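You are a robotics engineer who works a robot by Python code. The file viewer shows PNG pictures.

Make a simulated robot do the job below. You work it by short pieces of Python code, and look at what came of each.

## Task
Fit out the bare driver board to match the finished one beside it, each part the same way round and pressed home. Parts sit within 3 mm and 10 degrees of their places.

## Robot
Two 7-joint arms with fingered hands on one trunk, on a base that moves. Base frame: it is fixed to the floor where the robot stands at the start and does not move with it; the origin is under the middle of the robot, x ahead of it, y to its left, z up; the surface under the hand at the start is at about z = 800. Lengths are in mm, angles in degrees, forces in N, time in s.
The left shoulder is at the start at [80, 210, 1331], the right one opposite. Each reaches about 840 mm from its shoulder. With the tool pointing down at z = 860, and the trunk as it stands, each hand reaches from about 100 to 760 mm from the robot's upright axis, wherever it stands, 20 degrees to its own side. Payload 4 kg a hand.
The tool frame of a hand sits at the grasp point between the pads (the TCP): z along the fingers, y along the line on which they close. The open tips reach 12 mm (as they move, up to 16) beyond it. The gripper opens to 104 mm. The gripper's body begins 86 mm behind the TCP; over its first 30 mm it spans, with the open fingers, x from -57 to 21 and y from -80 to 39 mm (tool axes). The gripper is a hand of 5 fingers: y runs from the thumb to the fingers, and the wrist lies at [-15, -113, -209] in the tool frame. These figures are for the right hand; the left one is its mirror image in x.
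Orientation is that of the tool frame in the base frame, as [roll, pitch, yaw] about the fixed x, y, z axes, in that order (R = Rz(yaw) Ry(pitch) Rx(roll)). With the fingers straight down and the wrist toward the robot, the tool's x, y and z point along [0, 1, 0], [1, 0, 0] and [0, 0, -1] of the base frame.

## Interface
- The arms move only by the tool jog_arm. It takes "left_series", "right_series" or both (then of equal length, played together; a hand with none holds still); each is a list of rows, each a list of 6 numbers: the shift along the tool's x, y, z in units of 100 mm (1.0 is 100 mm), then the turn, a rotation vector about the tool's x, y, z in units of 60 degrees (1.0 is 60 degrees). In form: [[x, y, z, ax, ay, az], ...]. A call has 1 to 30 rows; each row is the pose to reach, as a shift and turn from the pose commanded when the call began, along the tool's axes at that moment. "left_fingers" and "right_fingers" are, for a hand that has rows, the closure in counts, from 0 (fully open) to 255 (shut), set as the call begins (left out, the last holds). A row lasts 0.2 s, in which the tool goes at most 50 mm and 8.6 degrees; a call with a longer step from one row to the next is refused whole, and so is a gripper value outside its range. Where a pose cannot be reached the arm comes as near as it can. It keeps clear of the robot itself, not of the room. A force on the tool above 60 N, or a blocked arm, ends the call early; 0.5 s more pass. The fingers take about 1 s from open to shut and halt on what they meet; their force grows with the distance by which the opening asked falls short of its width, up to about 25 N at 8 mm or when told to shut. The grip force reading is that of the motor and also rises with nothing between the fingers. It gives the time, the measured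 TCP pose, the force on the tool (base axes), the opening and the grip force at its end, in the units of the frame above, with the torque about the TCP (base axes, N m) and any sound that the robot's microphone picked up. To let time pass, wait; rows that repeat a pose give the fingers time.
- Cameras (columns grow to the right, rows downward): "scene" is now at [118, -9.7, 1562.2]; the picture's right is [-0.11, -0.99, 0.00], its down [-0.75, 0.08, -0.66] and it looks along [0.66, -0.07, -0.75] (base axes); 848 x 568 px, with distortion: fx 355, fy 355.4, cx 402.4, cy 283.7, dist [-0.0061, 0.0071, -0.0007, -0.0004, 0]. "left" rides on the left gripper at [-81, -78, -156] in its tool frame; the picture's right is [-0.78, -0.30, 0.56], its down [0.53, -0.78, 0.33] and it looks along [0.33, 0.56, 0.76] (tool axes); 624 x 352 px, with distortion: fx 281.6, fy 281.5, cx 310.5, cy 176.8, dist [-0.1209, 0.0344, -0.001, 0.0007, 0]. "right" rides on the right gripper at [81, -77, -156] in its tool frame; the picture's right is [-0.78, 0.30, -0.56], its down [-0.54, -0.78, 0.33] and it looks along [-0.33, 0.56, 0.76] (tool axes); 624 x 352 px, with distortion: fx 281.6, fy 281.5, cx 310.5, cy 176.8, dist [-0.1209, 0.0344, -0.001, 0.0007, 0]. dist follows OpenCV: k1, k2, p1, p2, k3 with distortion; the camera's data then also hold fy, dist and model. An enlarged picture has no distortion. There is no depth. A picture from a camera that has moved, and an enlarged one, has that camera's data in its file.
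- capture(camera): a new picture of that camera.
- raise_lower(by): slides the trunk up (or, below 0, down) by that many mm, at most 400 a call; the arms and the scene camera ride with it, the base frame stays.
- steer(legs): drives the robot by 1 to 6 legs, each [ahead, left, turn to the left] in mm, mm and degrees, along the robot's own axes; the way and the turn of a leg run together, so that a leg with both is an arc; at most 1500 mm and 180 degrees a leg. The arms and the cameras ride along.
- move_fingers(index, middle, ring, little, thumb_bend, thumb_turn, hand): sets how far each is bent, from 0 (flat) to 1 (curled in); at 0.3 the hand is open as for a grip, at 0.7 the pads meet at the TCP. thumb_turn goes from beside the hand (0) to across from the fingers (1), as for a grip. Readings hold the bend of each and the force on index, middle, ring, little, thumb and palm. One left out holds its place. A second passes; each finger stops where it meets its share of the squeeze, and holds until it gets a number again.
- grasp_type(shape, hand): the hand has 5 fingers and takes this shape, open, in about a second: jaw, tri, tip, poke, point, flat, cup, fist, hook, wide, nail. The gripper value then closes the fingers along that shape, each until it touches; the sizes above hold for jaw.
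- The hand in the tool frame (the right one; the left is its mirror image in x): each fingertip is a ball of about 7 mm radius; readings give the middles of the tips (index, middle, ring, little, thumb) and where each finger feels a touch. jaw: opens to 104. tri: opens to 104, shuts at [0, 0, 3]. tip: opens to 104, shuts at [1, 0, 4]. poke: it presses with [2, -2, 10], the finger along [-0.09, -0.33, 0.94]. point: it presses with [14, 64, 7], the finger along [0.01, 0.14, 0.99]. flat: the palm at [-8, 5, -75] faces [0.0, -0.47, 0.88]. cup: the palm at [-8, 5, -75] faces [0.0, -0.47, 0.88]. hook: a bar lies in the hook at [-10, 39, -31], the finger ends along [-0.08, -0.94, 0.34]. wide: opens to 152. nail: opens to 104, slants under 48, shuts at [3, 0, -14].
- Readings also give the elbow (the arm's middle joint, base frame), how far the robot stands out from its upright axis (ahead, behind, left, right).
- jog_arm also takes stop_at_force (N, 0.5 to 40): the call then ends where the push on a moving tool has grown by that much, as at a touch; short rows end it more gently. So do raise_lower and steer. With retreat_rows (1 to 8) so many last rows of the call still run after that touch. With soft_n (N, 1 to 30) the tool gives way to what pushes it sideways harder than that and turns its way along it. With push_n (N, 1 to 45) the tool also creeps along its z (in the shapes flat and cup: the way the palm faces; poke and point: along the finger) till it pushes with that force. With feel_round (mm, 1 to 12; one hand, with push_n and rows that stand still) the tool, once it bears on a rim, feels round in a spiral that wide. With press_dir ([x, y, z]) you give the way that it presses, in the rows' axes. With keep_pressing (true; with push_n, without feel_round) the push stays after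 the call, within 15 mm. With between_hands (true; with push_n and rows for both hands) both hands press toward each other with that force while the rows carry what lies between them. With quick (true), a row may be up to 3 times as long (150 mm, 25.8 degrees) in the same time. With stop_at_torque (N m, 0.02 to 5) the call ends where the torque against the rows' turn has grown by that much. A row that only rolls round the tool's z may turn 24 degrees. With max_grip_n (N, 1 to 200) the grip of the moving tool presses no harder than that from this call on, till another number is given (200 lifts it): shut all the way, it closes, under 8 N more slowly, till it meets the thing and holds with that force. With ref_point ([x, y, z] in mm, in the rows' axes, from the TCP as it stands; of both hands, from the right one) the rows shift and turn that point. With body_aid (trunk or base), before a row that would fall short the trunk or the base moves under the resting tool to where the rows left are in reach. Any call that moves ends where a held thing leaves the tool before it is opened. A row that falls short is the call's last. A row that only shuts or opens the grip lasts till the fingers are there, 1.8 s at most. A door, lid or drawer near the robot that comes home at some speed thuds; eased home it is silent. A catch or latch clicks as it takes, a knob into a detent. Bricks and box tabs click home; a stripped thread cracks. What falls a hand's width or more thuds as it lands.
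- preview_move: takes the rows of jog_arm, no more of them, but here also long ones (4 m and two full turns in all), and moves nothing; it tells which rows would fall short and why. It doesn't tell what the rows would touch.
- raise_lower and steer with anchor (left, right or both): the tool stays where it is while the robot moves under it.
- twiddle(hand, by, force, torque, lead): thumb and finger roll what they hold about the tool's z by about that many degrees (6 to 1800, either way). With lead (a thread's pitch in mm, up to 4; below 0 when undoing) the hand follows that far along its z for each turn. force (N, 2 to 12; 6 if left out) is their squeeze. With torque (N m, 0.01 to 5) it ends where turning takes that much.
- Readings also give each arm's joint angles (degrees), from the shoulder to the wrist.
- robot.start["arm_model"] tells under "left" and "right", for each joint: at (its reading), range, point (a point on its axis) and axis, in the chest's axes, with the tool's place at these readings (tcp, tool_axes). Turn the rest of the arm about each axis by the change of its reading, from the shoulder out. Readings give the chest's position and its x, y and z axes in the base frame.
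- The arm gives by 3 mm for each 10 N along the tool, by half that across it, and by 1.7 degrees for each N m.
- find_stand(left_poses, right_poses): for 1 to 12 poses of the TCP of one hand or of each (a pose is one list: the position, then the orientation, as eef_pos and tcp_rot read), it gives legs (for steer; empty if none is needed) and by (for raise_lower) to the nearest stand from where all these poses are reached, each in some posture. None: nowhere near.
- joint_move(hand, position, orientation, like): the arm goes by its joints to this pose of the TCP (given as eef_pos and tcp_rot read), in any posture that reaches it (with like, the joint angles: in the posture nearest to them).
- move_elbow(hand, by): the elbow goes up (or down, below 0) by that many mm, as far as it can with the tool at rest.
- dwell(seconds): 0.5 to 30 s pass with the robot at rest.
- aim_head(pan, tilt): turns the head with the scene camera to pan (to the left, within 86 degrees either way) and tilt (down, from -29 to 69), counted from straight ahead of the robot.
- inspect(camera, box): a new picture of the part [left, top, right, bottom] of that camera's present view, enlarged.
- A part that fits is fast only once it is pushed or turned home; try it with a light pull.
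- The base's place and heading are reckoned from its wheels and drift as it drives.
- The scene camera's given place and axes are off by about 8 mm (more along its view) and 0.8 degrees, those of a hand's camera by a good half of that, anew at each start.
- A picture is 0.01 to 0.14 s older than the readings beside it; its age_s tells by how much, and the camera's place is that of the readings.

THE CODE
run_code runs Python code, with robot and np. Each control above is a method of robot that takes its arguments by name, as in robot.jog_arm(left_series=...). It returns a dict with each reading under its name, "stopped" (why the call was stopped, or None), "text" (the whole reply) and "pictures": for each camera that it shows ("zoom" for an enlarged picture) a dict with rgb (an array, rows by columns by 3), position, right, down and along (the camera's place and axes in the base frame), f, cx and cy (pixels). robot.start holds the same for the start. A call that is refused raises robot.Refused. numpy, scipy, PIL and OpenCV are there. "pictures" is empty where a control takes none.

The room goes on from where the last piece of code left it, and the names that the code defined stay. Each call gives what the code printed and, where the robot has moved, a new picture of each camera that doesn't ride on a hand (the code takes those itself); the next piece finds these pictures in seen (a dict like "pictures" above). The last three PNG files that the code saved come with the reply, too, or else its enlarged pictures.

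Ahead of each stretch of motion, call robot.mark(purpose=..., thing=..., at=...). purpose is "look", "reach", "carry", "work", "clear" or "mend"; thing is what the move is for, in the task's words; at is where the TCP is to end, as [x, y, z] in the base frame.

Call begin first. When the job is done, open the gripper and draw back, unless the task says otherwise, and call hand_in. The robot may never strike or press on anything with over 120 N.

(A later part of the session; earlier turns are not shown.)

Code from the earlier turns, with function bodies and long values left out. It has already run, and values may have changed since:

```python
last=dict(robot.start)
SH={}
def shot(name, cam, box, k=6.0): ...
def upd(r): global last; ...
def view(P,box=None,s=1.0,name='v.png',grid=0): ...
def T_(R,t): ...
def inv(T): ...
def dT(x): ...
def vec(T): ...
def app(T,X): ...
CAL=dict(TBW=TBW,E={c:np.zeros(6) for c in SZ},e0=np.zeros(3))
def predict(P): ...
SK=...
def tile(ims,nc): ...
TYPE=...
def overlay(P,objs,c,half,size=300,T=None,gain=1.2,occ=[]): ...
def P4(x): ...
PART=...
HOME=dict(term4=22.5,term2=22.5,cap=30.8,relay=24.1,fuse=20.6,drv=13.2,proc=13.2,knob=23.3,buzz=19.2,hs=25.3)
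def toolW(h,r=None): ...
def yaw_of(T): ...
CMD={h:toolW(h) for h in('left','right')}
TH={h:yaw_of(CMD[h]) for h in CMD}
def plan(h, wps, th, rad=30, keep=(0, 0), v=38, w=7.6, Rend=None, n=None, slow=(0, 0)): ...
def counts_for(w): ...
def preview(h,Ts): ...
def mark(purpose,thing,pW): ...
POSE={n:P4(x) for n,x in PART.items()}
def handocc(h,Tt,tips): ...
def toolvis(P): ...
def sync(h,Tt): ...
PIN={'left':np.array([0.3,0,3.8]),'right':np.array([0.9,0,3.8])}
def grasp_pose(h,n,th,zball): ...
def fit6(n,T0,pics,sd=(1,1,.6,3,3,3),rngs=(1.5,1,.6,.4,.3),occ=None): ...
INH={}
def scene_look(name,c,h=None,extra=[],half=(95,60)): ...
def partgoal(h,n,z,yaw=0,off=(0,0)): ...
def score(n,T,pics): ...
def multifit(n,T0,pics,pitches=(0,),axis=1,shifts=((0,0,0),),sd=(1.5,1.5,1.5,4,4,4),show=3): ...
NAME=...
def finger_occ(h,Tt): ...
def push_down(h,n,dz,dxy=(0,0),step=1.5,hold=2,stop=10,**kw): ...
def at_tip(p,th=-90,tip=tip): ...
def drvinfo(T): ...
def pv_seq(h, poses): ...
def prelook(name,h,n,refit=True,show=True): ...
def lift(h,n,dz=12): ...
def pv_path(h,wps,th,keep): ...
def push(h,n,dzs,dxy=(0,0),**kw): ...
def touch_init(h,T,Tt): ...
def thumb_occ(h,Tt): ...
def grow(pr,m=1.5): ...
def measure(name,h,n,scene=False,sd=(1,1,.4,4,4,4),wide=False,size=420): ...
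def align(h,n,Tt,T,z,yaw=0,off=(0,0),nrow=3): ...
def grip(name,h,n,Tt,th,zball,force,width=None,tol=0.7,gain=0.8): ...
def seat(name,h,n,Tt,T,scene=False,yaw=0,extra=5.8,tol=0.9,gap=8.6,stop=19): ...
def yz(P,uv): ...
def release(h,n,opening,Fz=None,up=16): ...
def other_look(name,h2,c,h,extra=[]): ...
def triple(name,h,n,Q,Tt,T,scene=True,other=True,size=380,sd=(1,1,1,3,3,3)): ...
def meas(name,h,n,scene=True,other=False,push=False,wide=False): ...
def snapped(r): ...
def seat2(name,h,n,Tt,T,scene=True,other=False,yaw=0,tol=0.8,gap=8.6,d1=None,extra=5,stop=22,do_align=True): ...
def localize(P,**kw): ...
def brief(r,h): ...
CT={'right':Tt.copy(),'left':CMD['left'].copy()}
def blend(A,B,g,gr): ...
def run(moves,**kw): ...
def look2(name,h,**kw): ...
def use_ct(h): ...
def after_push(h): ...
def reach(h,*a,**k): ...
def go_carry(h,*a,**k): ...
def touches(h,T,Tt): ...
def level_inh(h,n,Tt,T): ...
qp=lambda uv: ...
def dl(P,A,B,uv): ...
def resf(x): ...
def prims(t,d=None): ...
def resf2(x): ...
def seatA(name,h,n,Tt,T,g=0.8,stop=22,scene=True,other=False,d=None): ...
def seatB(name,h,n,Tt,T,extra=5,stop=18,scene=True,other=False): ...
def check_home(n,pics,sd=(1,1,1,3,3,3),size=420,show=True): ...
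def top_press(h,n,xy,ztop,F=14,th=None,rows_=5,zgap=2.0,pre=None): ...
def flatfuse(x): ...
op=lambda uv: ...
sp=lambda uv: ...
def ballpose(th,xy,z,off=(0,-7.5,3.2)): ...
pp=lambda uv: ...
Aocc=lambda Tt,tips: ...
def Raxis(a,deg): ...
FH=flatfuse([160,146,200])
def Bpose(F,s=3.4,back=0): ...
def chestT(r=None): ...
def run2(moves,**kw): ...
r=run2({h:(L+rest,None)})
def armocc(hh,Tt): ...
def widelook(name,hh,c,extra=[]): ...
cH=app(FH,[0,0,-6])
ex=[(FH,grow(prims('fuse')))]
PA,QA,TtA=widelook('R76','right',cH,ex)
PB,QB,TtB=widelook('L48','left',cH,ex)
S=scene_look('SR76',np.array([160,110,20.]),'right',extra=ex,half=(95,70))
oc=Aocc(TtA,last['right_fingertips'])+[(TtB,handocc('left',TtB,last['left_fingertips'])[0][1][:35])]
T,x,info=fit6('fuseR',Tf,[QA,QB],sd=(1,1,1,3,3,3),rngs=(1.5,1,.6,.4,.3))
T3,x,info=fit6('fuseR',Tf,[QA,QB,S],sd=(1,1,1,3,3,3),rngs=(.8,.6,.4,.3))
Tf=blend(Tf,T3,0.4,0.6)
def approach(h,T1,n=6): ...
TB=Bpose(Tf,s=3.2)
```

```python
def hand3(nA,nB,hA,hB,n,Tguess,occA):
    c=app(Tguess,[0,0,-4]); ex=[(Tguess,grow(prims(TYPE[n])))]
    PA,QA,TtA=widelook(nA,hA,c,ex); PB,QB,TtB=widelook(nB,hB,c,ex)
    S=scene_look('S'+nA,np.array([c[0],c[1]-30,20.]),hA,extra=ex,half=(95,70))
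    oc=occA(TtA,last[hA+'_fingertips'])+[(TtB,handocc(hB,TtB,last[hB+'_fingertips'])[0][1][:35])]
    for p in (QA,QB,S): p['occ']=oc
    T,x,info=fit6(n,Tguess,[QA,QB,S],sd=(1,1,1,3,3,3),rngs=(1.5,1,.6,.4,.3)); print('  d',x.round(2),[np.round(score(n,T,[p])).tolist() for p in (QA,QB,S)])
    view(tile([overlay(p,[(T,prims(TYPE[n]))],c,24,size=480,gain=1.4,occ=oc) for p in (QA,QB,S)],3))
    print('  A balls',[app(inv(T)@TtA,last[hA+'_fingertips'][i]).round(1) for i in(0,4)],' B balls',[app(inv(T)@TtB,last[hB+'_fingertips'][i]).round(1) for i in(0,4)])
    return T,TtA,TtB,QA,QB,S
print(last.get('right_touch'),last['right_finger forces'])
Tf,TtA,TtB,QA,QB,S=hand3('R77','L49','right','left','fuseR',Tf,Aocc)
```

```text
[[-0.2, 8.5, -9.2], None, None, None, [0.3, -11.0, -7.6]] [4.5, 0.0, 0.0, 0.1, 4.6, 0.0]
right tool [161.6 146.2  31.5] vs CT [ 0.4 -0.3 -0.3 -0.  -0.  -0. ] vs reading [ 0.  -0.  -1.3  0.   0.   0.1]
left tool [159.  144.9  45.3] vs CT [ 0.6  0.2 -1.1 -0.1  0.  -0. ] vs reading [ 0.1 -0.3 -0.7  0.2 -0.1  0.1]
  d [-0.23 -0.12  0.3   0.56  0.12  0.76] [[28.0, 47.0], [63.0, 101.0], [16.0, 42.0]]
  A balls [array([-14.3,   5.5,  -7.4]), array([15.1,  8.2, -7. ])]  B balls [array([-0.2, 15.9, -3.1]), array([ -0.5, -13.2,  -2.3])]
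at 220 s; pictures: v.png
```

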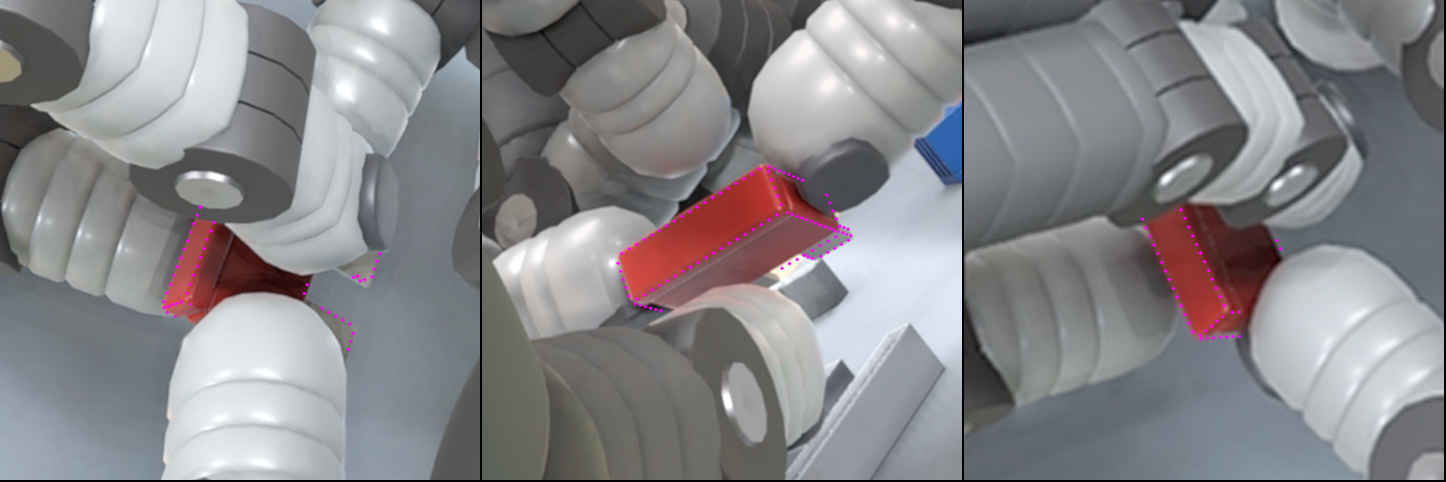

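```python
CT['left']=TtB.copy(); sync('left',TtB); G=CMD['left']@dT([0,-0.6,1.3,0,0,0]); mark('mend','red fuse',G[:3,3])
r=run2({'left':([G,G],None)})
r=run2({'left':([G],255)},max_grip_n=8); print(r['left_fingertips'],r.get('left_touch'),r.get('right_touch'),r['right_force'])
Tf,TtA,TtB,QA,QB,S=hand3('R78','L50','right','left','fuseR',Tf,Aocc); touches('left',Tf,TtB)
```

```text
l t 220.3 W [158.9 146.1  44.7] F [-0.1, 0.4, -0.3] w 13.4 ff 0.1 0.0 0.0 q [30, 9, -52, 72, 108, -57, -111] 
l t 222.3 W [158.5 146.   44.8] F [1.1, -0.9, 0.1] w 0.0 ff 7.1 0.1 8.7 q [30, 9, -52, 72, 107, -57, -111] 
[[-1.1, 6.6, 4.0], [8.0, -2.6, -57.4], [24.7, -6.1, -63.8], [37.3, -5.7, -69.5], [0.8, -6.5, 3.2]] [[-1.6, 3.2, 1.3], None, None, None, [-0.3, -2.2, 2.4]] [[0.2, 8.2, -8.9], None, None, None, [-0.7, -11.2, -7.6]] [0.2, -0.3, 2.6]
right tool [161.5 146.3  32.4] vs CT [ 0.9 -0.2 -0.9 -0.  -0.  -0. ] vs reading [-0.1  0.2  0.1  0.   0.   0.1]
left tool [159.7 145.6  44. ] vs CT [ 0.3  0.   0.1  0.  -0.  -0. ] vs reading [-0.8 -0.   1.2  0.2 -0.1  0.1]
  d [-0.18  0.8   0.84 -3.46 -0.46  3.39] [[19.0, 35.0], [36.0, 72.0], [8.0, 30.0]]
  A balls [array([-13.6,   5.9,  -7.3]), array([15. ,  6. , -7.7])]  B balls [array([ 0.7,  7.2, -4.8]), array([-2.2, -5.7, -4.7])]
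   touch [[0.9, 3.7, -2.3], None, [-0.8, -1.6, -3.7]]
at 222 s; pictures: scene, v.png
```

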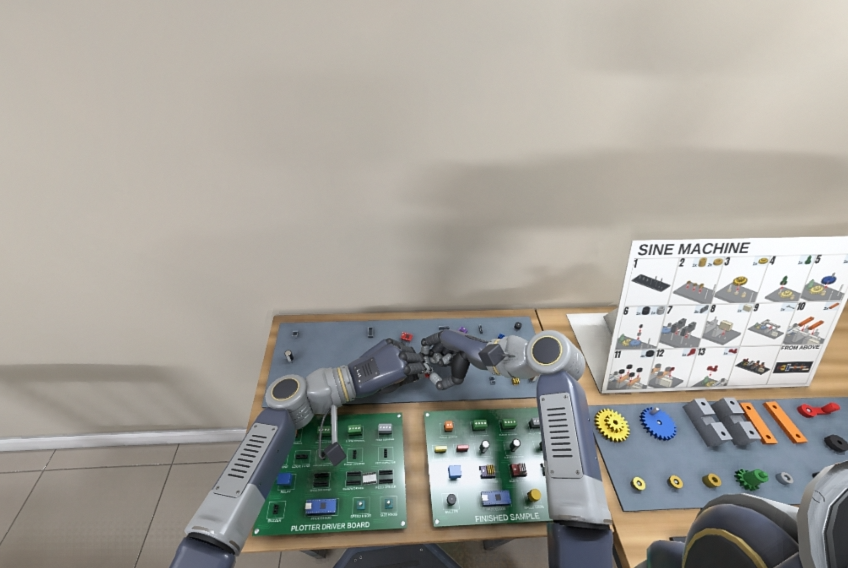

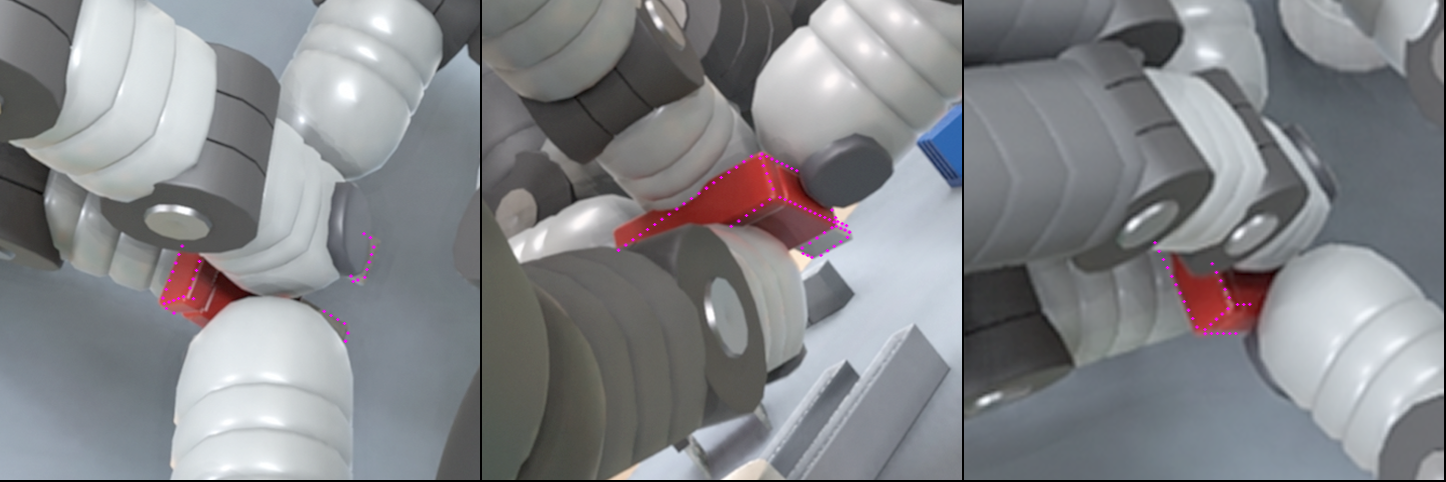

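```python
CT['right']=TtA.copy(); sync('right',TtA); T0=CMD['right'].copy()
Ts=[T0,T0,T0@dT([-3,0,-1,0,0,0]),T0@dT([-12,0,-6,0,0,0]),T0@dT([-25,0,-18,0,0,0]),T0@dT([-33,0,-28,0,0,0])]
mark('clear','red fuse',Ts[-1][:3,3])
r=run2({'right':(Ts,counts_for(34))}); print(r['left_fingertips'],r.get('left_touch'),r['left_finger forces'])
r=upd(robot.grasp_type(shape='tip',hand='right')) if False else r
Tf,TtA,TtB,QA,QB,S=hand3('R79','L51','right','left','fuseR',Tf,Aocc); touches('left',Tf,TtB); print(vec(inv(TtB)@Bpose(Tf)).round(1))
```

```text
r t 224.7 W [202.1 162.8  31.2] F [-0.8, -0.1, -0.8] w 34.3 ff 0.0 0.0 0.0 q [25, 6, -6, 92, 52, -83, -21] 
[[-1.1, 6.6, 4.0], [7.8, -2.3, -59.0], [25.8, -4.3, -65.5], [37.3, -5.7, -69.5], [0.8, -6.5, 3.2]] [[-1.2, 2.6, 2.9], None, None, None, [0.3, -2.3, 2.3]] [7.9, 0.1, 0.0, 0.1, 7.8, 0.0]
right tool [201.7 162.   31.8] vs CT [-0.7  0.2  1.  -0.   0.1  0. ] vs reading [ 0.9 -0.6  0.1  0.1  0.  -0. ]
left tool [159.4 145.8  44.8] vs CT [ 0.7  0.5 -0.5  0.  -0.  -0. ] vs reading [-1.   0.2 -0.1  0.2 -0.1  0.1]
  d [ 0.06  1.37  1.37 -0.93  0.41 -7.53] [[46.0, 97.0], [52.0, 82.0], [25.0, 67.0]]
  A balls [array([-28.7,  28.7, -43.8]), array([ 19.9,  36.5, -43.7])]  B balls [array([-0.5,  6.4, -5.4]), array([-1.6, -6.8, -5.5])]
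   touch [[-0.1, 2.4, -4.6], None, [-1.3, -2.7, -4.3]]
[-0.9  2.  -1.9  3.9 -0.2  3.5]
at 225 s; pictures: scene, v.png
```

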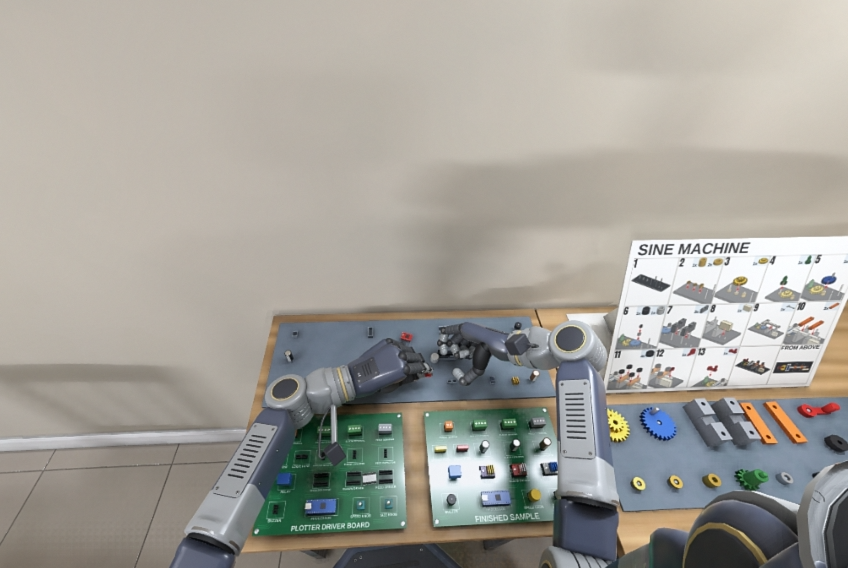

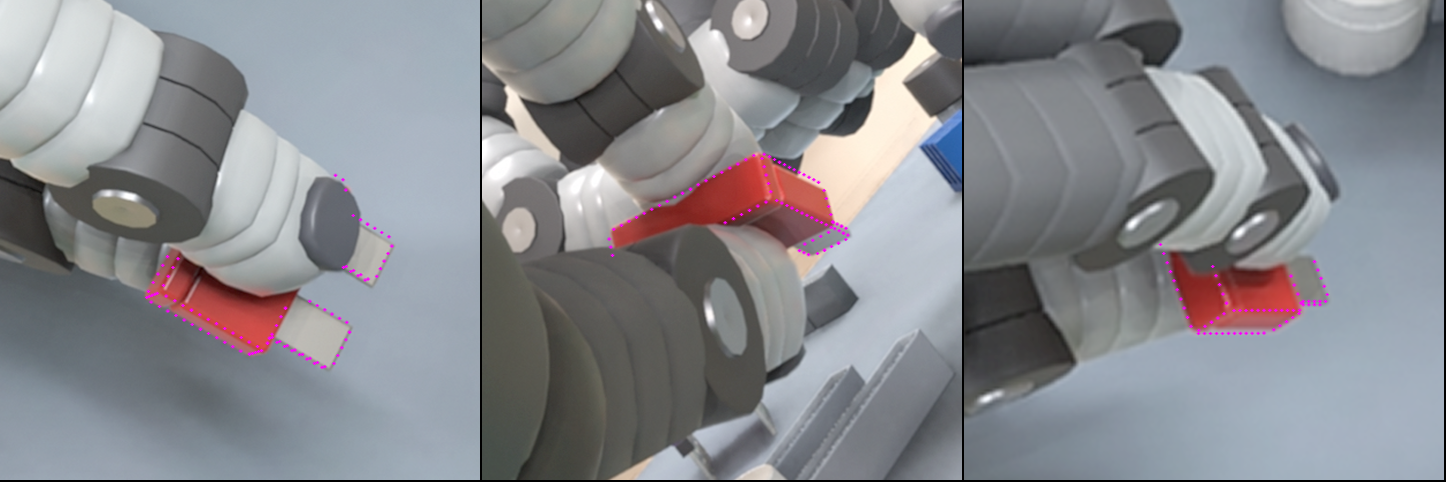

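```python
h='left'; CT[h]=TtB.copy(); sync(h,TtB); INH[h]=inv(TtB)@Tf; CT['right']=TtA.copy(); sync('right',TtA); print(TH)
Tg=partgoal(h,'fuseR',31.0); th=yaw_of(Tg); print(th,Tg[:3,3])
Ts=plan(h,[[140,132,68],[Tg[0,3],Tg[1,3],62],Tg[:3,3]],th,rad=25,keep=(0,20),Rend=Tg[:3,:3],slow=(0,3)); print(len(Ts),preview(h,Ts)[:100])
mark('carry',NAME['fuseR'],Tg[:3,3])
r=run2({h:(Ts+[Ts[-1]]*2,None)})
P,Q,Tt,T=meas('L52',h,'fuseR',scene=True,other=True,wide=True)
```

```text
{'left': np.float64(-78.33600887961398), 'right': np.float64(21.034949193538182)}
3.4714387719264583 [-57.16  17.5   29.1 ]
23 every row is in reach
left fingertips at the last pose, as now bent (base frame): [[662.0, 164.0, 83
l t 231.1 W [-57.1  16.4  27.4] F [0.0, 0.5, 0.1] w 0.0 ff 7.8 0.0 7.8 q [23, -39, -29, 128, -17, -52, -2] 
  tool [-56.3  15.6  27.9] th 3.5 vs CT [ 0.9 -1.9 -1.2] [-0.14 -0.01 -0.  ]
  mono [-54.66  16.21  29.82] off [ 1.34 -1.79] yaw 1.6 tilt [-1.09  0.76] score [56. 85.] in hand [-1.66  0.63 -1.86] was [-1.18  0.56 -1.87]
   touch [[-0.8, 3.0, -4.8], None, [-0.5, -3.0, -3.8]]
  foot off [ 1.7  -2.04 10.83]
   not in view -5.718347781798627 188.78935689762156
  multi [-54.8   16.33  29.65] off [ 1.2  -1.67] yaw 1.4 tilt [-1.38  0.85] scores [[54.0, 85.0], [29.0, 79.0]] foot [ 1.66 -1.95 10.66]
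at 231 s; pictures: scene, v.png
```

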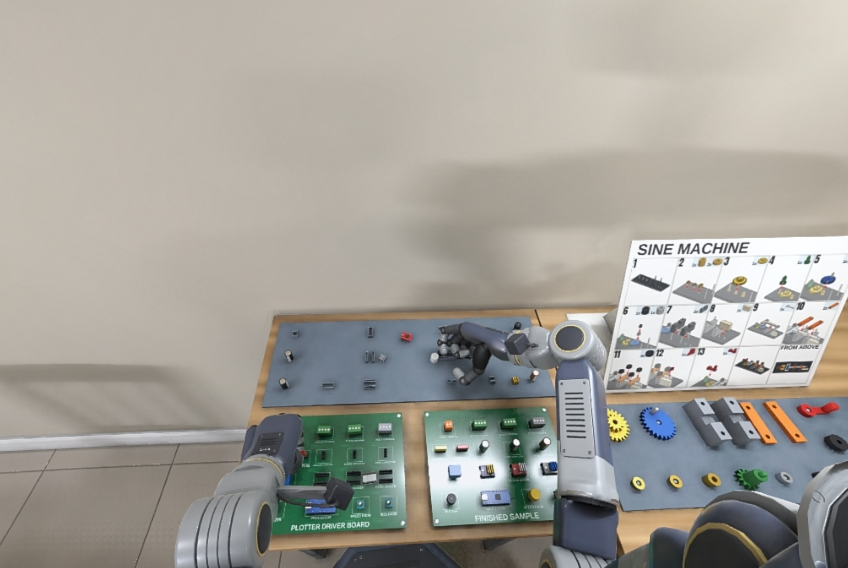

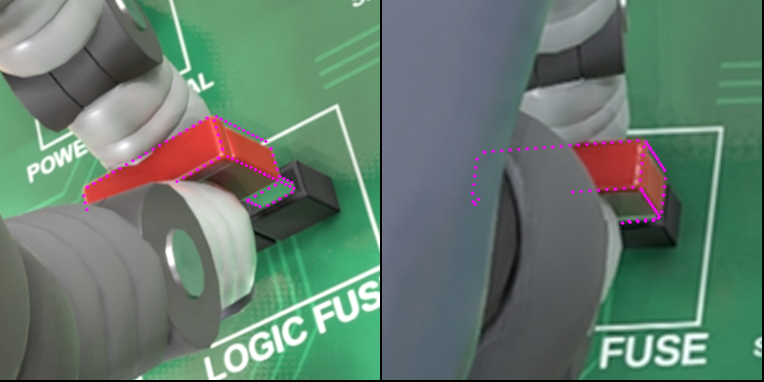

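```python
r=align(h,'fuseR',Tt,T,29.8)
P,Q,Tt,T=meas('L53',h,'fuseR',scene=True)
```

```text
l t 232.7 W [-58.5  17.9  28. ] F [0.4, -0.2, -0.4] w 0.7 ff 8.4 0.0 8.3 q [22, -40, -28, 128, -17, -50, -3] 
  tool [-57.9  18.   27.9] th 2.1 vs CT [-0.2  0.3 -0.4] [ 0.29 -0.06  0.12]
  mono [-56.71  18.35  29.62] off [-0.71  0.35] yaw -1.5 tilt [-0.3   1.45] score [48. 79.] in hand [-1.15  0.48 -1.69] was [-1.53  0.74 -1.68]
   touch [[-0.4, 1.3, -4.0], None, [-1.1, -2.2, -3.6]]
  foot off [-0.61 -0.13 10.62]
  multi [-56.7   18.21  29.72] off [-0.7   0.21] yaw -2.3 tilt [-0.51  1.26] scores [[48.0, 80.0], [26.0, 89.0]] foot [-0.53 -0.21 10.72]
at 233 s; pictures: scene, v.png
```

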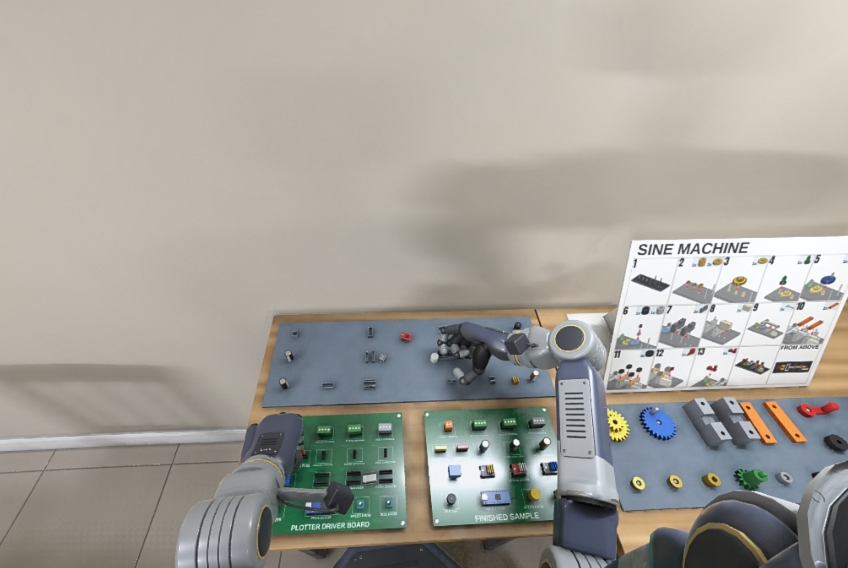

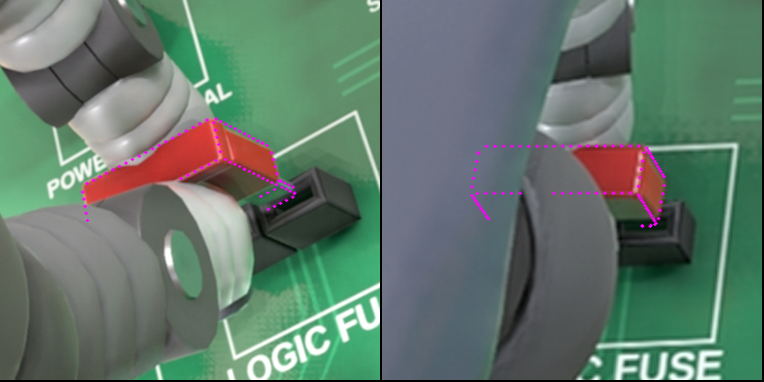

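```python
ok,P,Q,Tt,T=seatA('L54',h,'fuseR',Tt,T,g=0.8)
T2=check_home('fuseR',[Q,SH['SL54p']],show=False)
```

```text
l t 234.4 W [-57.8  20.   22.6] F [-0.8, 0.0, 8.1] w 1.5 ff 8.7 0.1 10.2 q [22, -40, -28, 126, -17, -48, -3] 
   tips [-1.2, 6.4, 3.9] [0.6, -6.9, 3.8] mean F None
  tool [-58.2  18.4  22.1] th 2.1 vs CT [-0.8  0.5  2.8] [ 0.43 -0.09  0.13]
  mono [-57.33  18.79  25.2 ] off [-1.33  0.79] yaw 0.2 tilt [-4.3   2.79] score [59. 87.] in hand [-0.84  0.62 -3.04] was [-1.16  0.35 -1.8 ]
   touch [[-0.2, 2.2, -5.7], None, [-1.2, -3.2, -5.9]]
  foot off [ 0.09 -0.14  6.28]
  multi [-57.39  18.79  25.18] off [-1.39  0.79] yaw 0.2 tilt [-4.52  2.72] scores [[57.0, 87.0], [24.0, 88.0]] foot [ 0.12 -0.11  6.26]
no snap
  home check fuseR [-0.19 -0.51 -0.57  3.39  1.36  1.42] [[29.0, 68.0], [16.0, 62.0]]
at 234 s; pictures: scene, v.png
```

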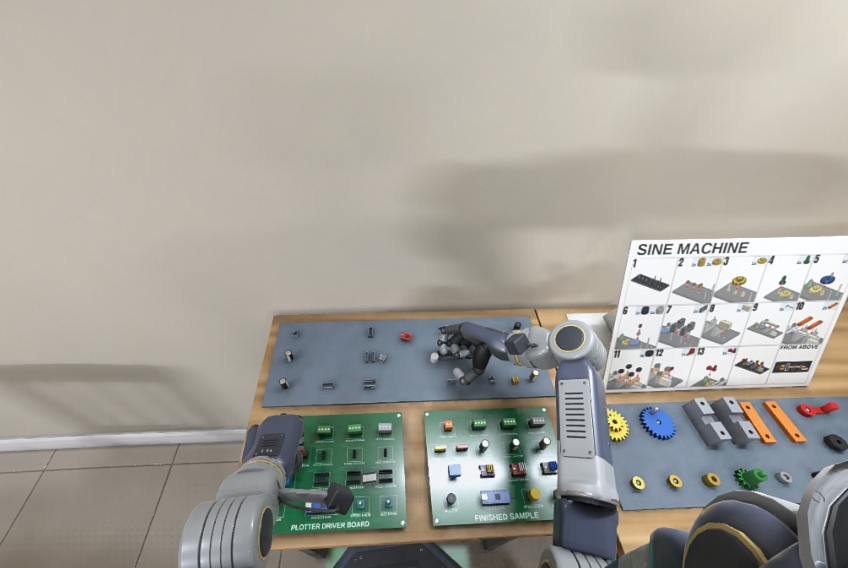

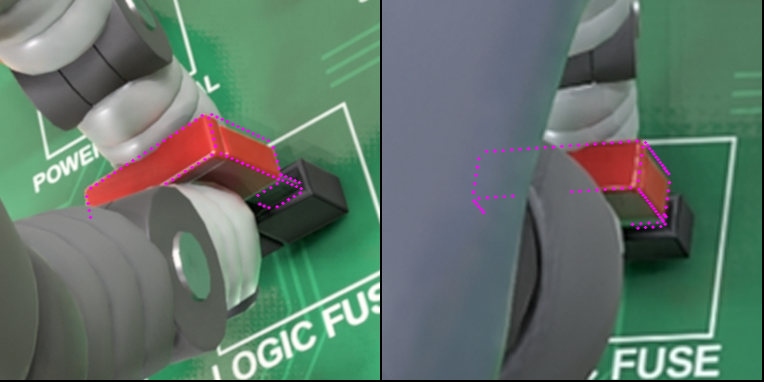

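```python
T[0,3]-=0.6
ok,P,Q,Tt,T=seatB('L55',h,'fuseR',Tt,T,extra=2.5,stop=14)
T2=check_home('fuseR',[Q,SH['SL55q']])
```

```text
l t 235.8 W [-56.1  17.6  15.9] F [-1.2, 1.0, 9.2] w 2.5 ff 8.5 0.0 10.6 q [22, -40, -28, 126, -17, -47, -2] 
   tips [-2.0, 7.5, 4.4] [0.6, -6.9, 3.8] mean F None
  tool [-56.2  17.9  16.5] th 2.1 vs CT [-0.6  0.6  4.3] [ 0.55 -0.05  0.11]
  mono [-54.37  16.85  18.59] off [ 1.63 -1.15] yaw -0.4 tilt [2.46 1.23] score [43. 80.] in hand [-1.73 -0.88 -2.18] was [-0.78  0.62 -3.01]
   touch [[0.6, 3.3, -4.3], None, [-0.4, -0.9, -5.2]]
  foot off [ 0.81 -1.56 -0.39]
  multi [-54.41  16.82  18.64] off [ 1.59 -1.18] yaw -0.8 tilt [2.04 1.24] scores [[43.0, 80.0], [25.0, 74.0]] foot [ 0.92 -1.59 -0.34]
no snap
  home check fuseR [-0.11 -1.04 -0.29  3.15 -0.08  2.18] [[25.0, 76.0], [8.0, 78.0]]
at 236 s; pictures: scene, v.png
```

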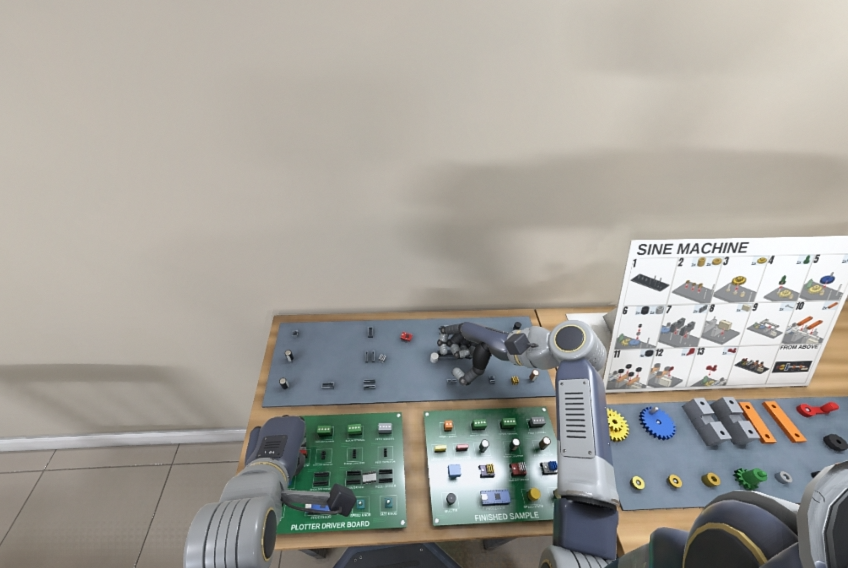

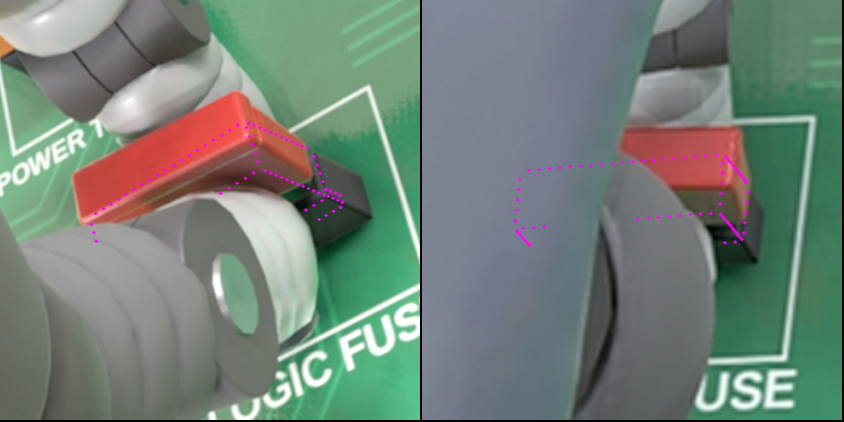

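```python
Fz=last['left_force'][2]; T0=CMD[h].copy(); d=0.45*Fz
Ts=[T_(T0[:3,:3],T0[:3,3]+[0,0,z]) for z in (d,d+0.5,d+9,d+20)]; mark('work',NAME['fuseR'],Ts[-1][:3,3])
r=run2({h:(Ts,counts_for(11))})
Tg=P4([-56.3,18.3,24.8,0]); POSE['fuseR']=Tg
P,Q,Tt=look2('L56',h,skip=['fuseR']); P['occ']=thumb_occ(h,Tt)
S=scene_look('SL56',np.array([-30,10,0.]),h,extra=[(Tg,prims('fuse'))])
T=multifit('fuseR',Tg,[P,S],pitches=(-4,0,4),shifts=((0,0,0),(0,0,-1.5)))
view(tile([overlay(p,[(T,prims('fuse'))],T[:3,3]-[0,0,6],22,size=480,gain=1.4) for p in (P,S)],2))
```

```text
l t 237.1 W [-55.5  19.2  35.9] F [-0.2, 0.3, 0.0] w 10.4 ff 0.0 0.0 0.0 q [22, -40, -30, 129, -18, -51, -2] 
  tool [-56.7  17.6  34.9] th 2.1 vs CT [-1.1  0.3 -1.5] [ 0.17 -0.04  0.08]
   cand [ 82.8 159. ] [-54.35  18.19  24.34] yaw 0.8 tilt [ 4.4  -0.35]
   cand [ 79.8 161. ] [-54.32  18.17  24.35] yaw 0.1 tilt [ 3.01 -0.91]
   cand [ 79.5 154. ] [-54.32  18.11  24.54] yaw 1.6 tilt [ 6.33 -0.2 ]
at 237 s; pictures: scene, v.png
```

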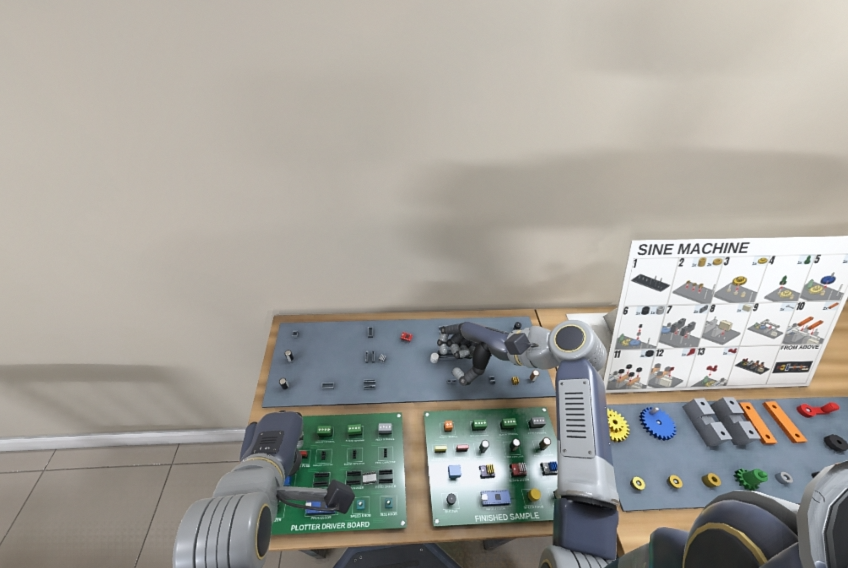

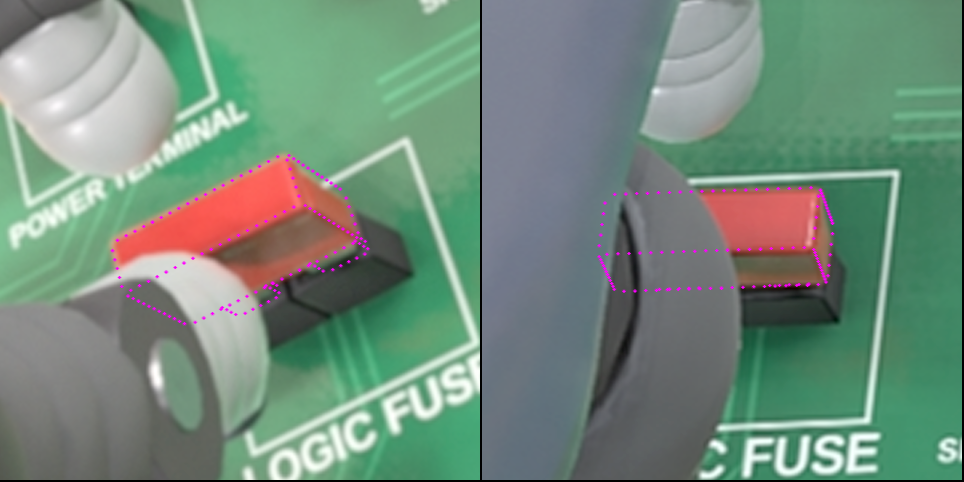

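```python
sync(h,Tt); CT[h]=Tt.copy(); G=Tt.copy(); G[:3,3]=[-56.4,17.6,35.2]; mark('work',NAME['fuseR'],G[:3,3]-[0,0,5])
r=run2({h:([G,G],255)},max_grip_n=20); print(r['left_fingertips'])
r=run2({h:([G]*10,None)},push_n=15); print(r['left_fingertips'],r.get('left_touch'),r.get('left_mean force')); after_push(h)
P,Q,Tt=look2('L57',h,skip=['fuseR']); P['occ']=finger_occ(h,Tt)
S=scene_look('SL57',np.array([-30,10,0.]),h,extra=[(Tg,prims('fuse'))])
T=multifit('fuseR',P4([-56,18,21,0]),[P,S],pitches=(-4,0,4),shifts=((0,0,0),(0,0,2)))
view(tile([overlay(p,[(T,prims('fuse'))],T[:3,3]-[0,0,6],22,size=480,gain=1.4) for p in (P,S)],2))
```

```text
l t 238.4 W [-55.5  19.1  35.8] F [-0.6, -0.9, 0.1] w 0.0 ff 0.1 0.1 0.1 q [22, -40, -30, 129, -18, -51, -2] 
[[-2.4, 4.2, 3.8], [7.7, -4.4, -52.1], [25.4, -7.3, -60.4], [35.9, -7.9, -66.6], [2.2, -3.2, 1.8]]
l t 240.8 W [-58.5  18.9  32. ] F [-1.5, 2.4, 14.7] w 0.0 ff 0.1 0.0 0.0 q [22, -39, -29, 128, -18, -50, -2] 
[[-2.4, 4.2, 3.8], [8.4, -2.0, -59.2], [24.1, -3.4, -66.9], [36.7, -5.9, -69.8], [3.5, -3.6, 1.5]] None [-1.23, 1.01, 12.7]
  tool [-57.7  19.6  31.8] th 2.2 vs CT [-1.3  2.   6.4] [0.68 0.11 0.1 ]
   cand [ 72.9 138. ] [-54.64  16.35  22.07] yaw 5.2 tilt [10.22 -8.71]
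   cand [ 56.4 145. ] [-55.61  17.53  20.52] yaw -1.2 tilt [ 4.14 -7.12]
   cand [ 53.8 135. ] [-54.79  16.87  22.06] yaw 0.1 tilt [ 9.31 -8.04]
at 241 s; pictures: scene, v.png
```

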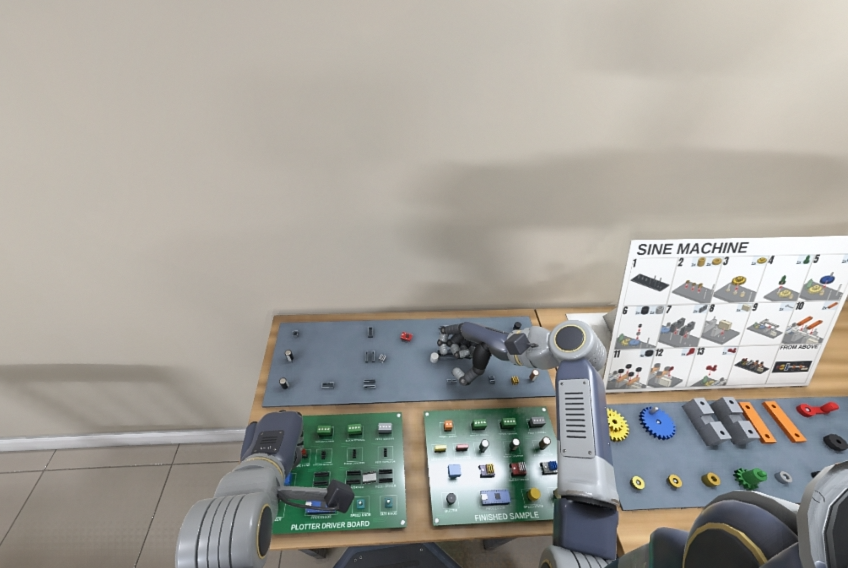

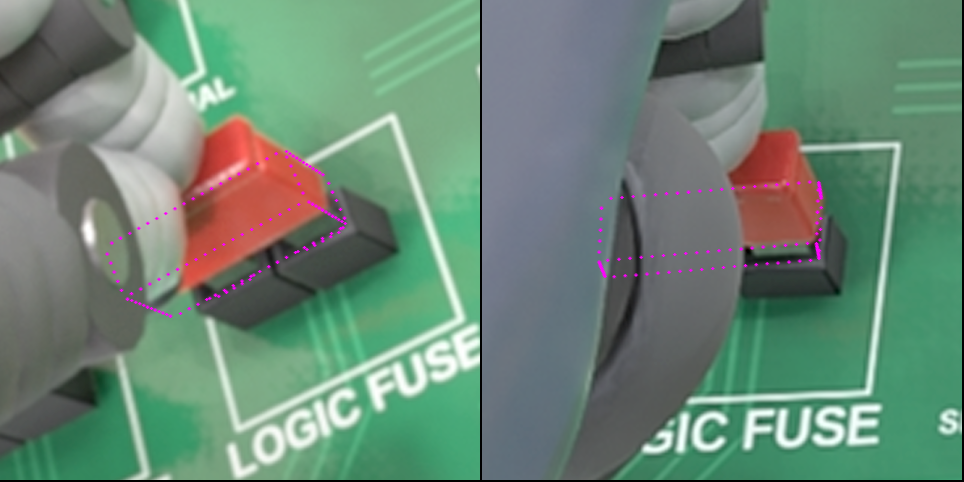

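```python
S['occ']=S['occ']+[]
Tg=P4([-58,20.2,23.5,0])@dT([0,0,0,-7,-6,0])
T=multifit('fuseR',Tg,[P,S],pitches=(-3,0,3),shifts=((0,0,0),(0,0,1),(0,0,-1)))
print(app(T,[0,0,-19]),[app(Tt,last['left_fingertips'][i]).round(1) for i in(0,4)])
view(tile([overlay(p,[(T,prims('fuse'))],T[:3,3]-[0,0,6],20,size=560,gain=1.4) for p in (P,S)],2))
```

```text
cand [ 72.3 147. ] [-57.46  20.95  22.57] yaw 0.8 tilt [-2.58  6.79]
   cand [ 72. 147.] [-57.53  21.08  22.36] yaw 0.5 tilt [-2.94  7.01]
   cand [ 71.7 147. ] [-57.52  21.07  22.4 ] yaw 0.6 tilt [-2.83  7.05]
[-56.61  18.7    3.73] [array([-55.5,  24.2,  28.4]), array([-61.1,  16. ,  30. ])]
at 241 s; pictures: v.png
```

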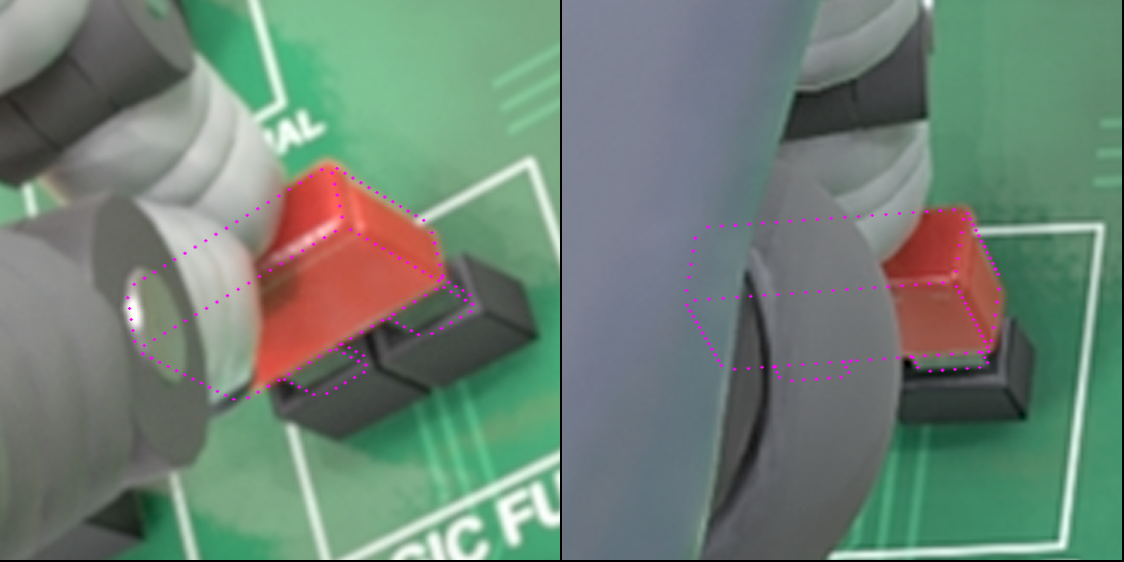

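```python
def push_shift(h,n,dxy,F,nrow=8,k=4):
    T0=CMD[h].copy(); Ts=[T_(T0[:3,:3],T0[:3,3]+np.r_[np.array(dxy)*min(1,(i+1)/k),0]) for i in range(nrow)]; mark('work',NAME[n],Ts[-1][:3,3])
    r=run2({h:(Ts,None)},push_n=F); print('   ',r[h+'_fingertips'][0],r[h+'_fingertips'][4],r.get(h+'_mean force')); after_push(h); return r
r=push_shift(h,'fuseR',(1.0,-3.0),15,nrow=9)
P,Q,Tt=look2('L58',h,skip=['fuseR']); P['occ']=finger_occ(h,Tt)
S=scene_look('SL58',np.array([-30,10,0.]),h,extra=[(Tg,prims('fuse'))])
T=multifit('fuseR',P4([-56,18,21,0]),[P,S],pitches=(-4,0,4),shifts=((0,0,0),(0,0,1.5),(0,1.5,0)))
view(tile([overlay(p,[(T,prims('fuse'))],T[:3,3]-[0,0,6],22,size=480,gain=1.4) for p in (P,S)],2))
```

```text
l t 242.7 W [-55.9  17.6  27.7] F [-0.2, 1.4, 15.2] w 0.0 ff 0.1 0.0 0.0 q [21, -40, -28, 128, -18, -48, -2] ['heard: snap']
    [-2.4, 4.2, 3.8] [3.5, -3.6, 1.5] [-0.51, 1.69, 14.26]
  tool [-56.2  17.4  28.9] th 2.2 vs CT [-0.8  2.8  8. ] [0.79 0.1  0.1 ]
   cand [ 62.4 128. ] [-55.54  18.25  21.31] yaw 0.1 tilt [0.38 1.47]
   cand [ 61.9 129. ] [-55.52  18.21  21.36] yaw 0.1 tilt [0.3  1.46]
   cand [ 61.5 128. ] [-55.56  18.27  21.25] yaw 0.1 tilt [0.37 1.46]
at 243 s; pictures: scene, v.png
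```

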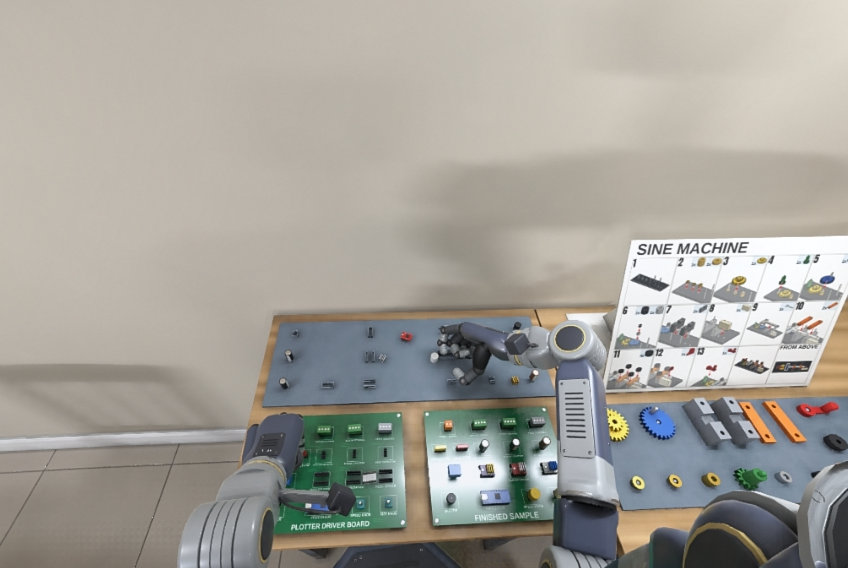

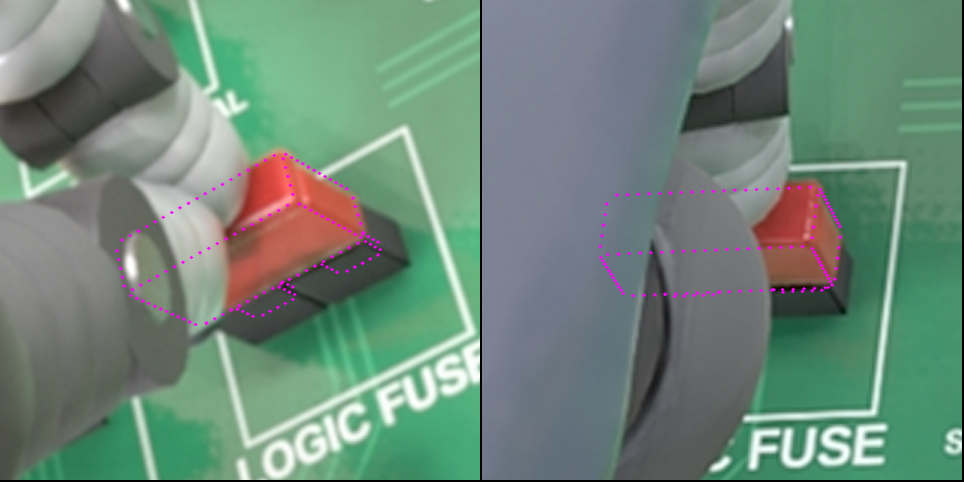

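```python
POSE['fuseR']=P4([*SK['fuseR'],HOME['fuse']+0.3,0])
_handocc0=handocc
def handocc(h,Tt,tips):
    if tips[0][2]>-7: return _handocc0(h,Tt,tips)
    sx=1 if h=='right' else -1; i,t=np.array(tips[0]),np.array(tips[4]); S=[]
    for a,b,r0,r1 in [(i,i+[0,20,-11],7.8,9),(i+[0,20,-11],np.array([6*sx,42,-60.]),9,12),(np.array([6*sx,42,-60.]),np.array([4*sx,15,-95.]),13,16),(t,t+[0,-21,-12],8.7,10.5),(t+[0,-21,-12],np.array([3*sx,-50,-65.]),11,17),(np.array([3*sx,-50,-65.]),np.array([0,-35,-105.]),17,24),(np.array([-9*sx,-4,-50.]),np.array([-9*sx,15,-32.]),10,11),(np.array([-9*sx,15,-32.]),np.array([-10*sx,32,-36.]),11,12),(np.array([-10*sx,10,-70.]),np.array([-10*sx,-70,-150.]),32,36)]:
        for s in np.linspace(0,1,7): S.append(('sph',a+(b-a)*s,r0+(r1-r0)*s))
    return [(Tt,S)]
PINT={k:v.copy() for k,v in PIN.items()}; PINN={'right':np.array([2.5,-1.3,-14.5]),'left':np.array([-2.5,-1.3,-14.5])}
PIN['right']=PINN['right']
print(PART['purple'],POSE['purple'][:3,3])
use_ct('left'); p=CMD['left'][:3,3]
TsL=plan('left',[[p[0],p[1],62],[-180,60,90]],-40,rad=20,keep=(30,0),slow=(12,0)); print(len(TsL),preview('left',TsL)[:50])
use_ct('right'); th1=PART['purple'][3]+90; G=grasp_pose('right','purple',th1,10.0)
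TsR=plan('right',[[215,190,50],[G[0,3],G[1,3],42],G[:3,3]],th1,rad=22,keep=(0,25),slow=(0,12)); print(len(TsR),preview('right',TsR)[:150])
mark('reach',NAME['purple'],G[:3,3])
r=run2({'right':(TsR+[TsR[-1]]*2,None),'left':(TsL,counts_for(24))})
P,Q,Tt=prelook('R80','right','purple',show=False)
view(overlay(P,[(POSE['purple'],prims('drv'))],POSE['purple'][:3,3],30,size=600,gain=1.4,occ=P['occ']))
```

```text
[ 250.34  257.05    5.12 -137.6 ] [250.34 257.05   5.12]
12 every row is in reach
left fingertips at the last 
19 every row is in reach
right fingertips at the last pose, as now bent (base frame): [[884.0, -183.0, 822.0], [859.0, -166.0, 855.0], [843.0, -174.0, 86
r t 247.0 W [253.5 256.8  -4.2] F [0.0, -0.6, 0.6] w 34.3 ff 0.1 0.1 0.1 q [0, 21, -20, 80, -28, -87, 69] 
l t 247.0 W [-179.3   61.7   89.3] F [0.3, 0.2, 0.8] w 26.1 ff 0.1 0.0 0.0 q [26, 7, 4, 117, 37, -108, -59] 
  tool [252.9 256.3  -4.2] th -47.5 vs CT [-0.1  0.2  0.3] [-0.1  -0.06  0.1 ]
  refit d [ 0.15 -0.28 -0.41] inl 0.97 n 156
  pinch centre in part [-0.14 -0.52  5.17] tips [1.5, 23.7, -14.1] [1.3, -25.5, -15.0]
at 247 s; pictures: scene, t.png, v.png
```

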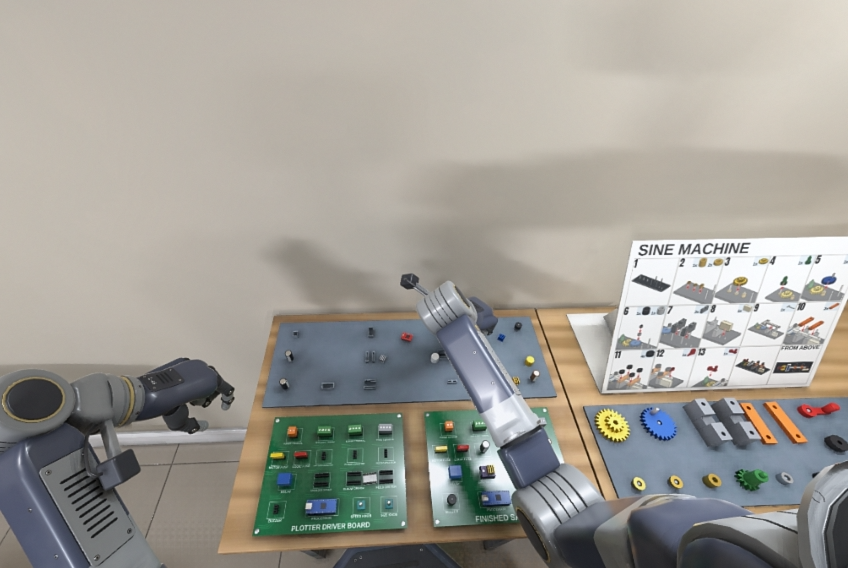

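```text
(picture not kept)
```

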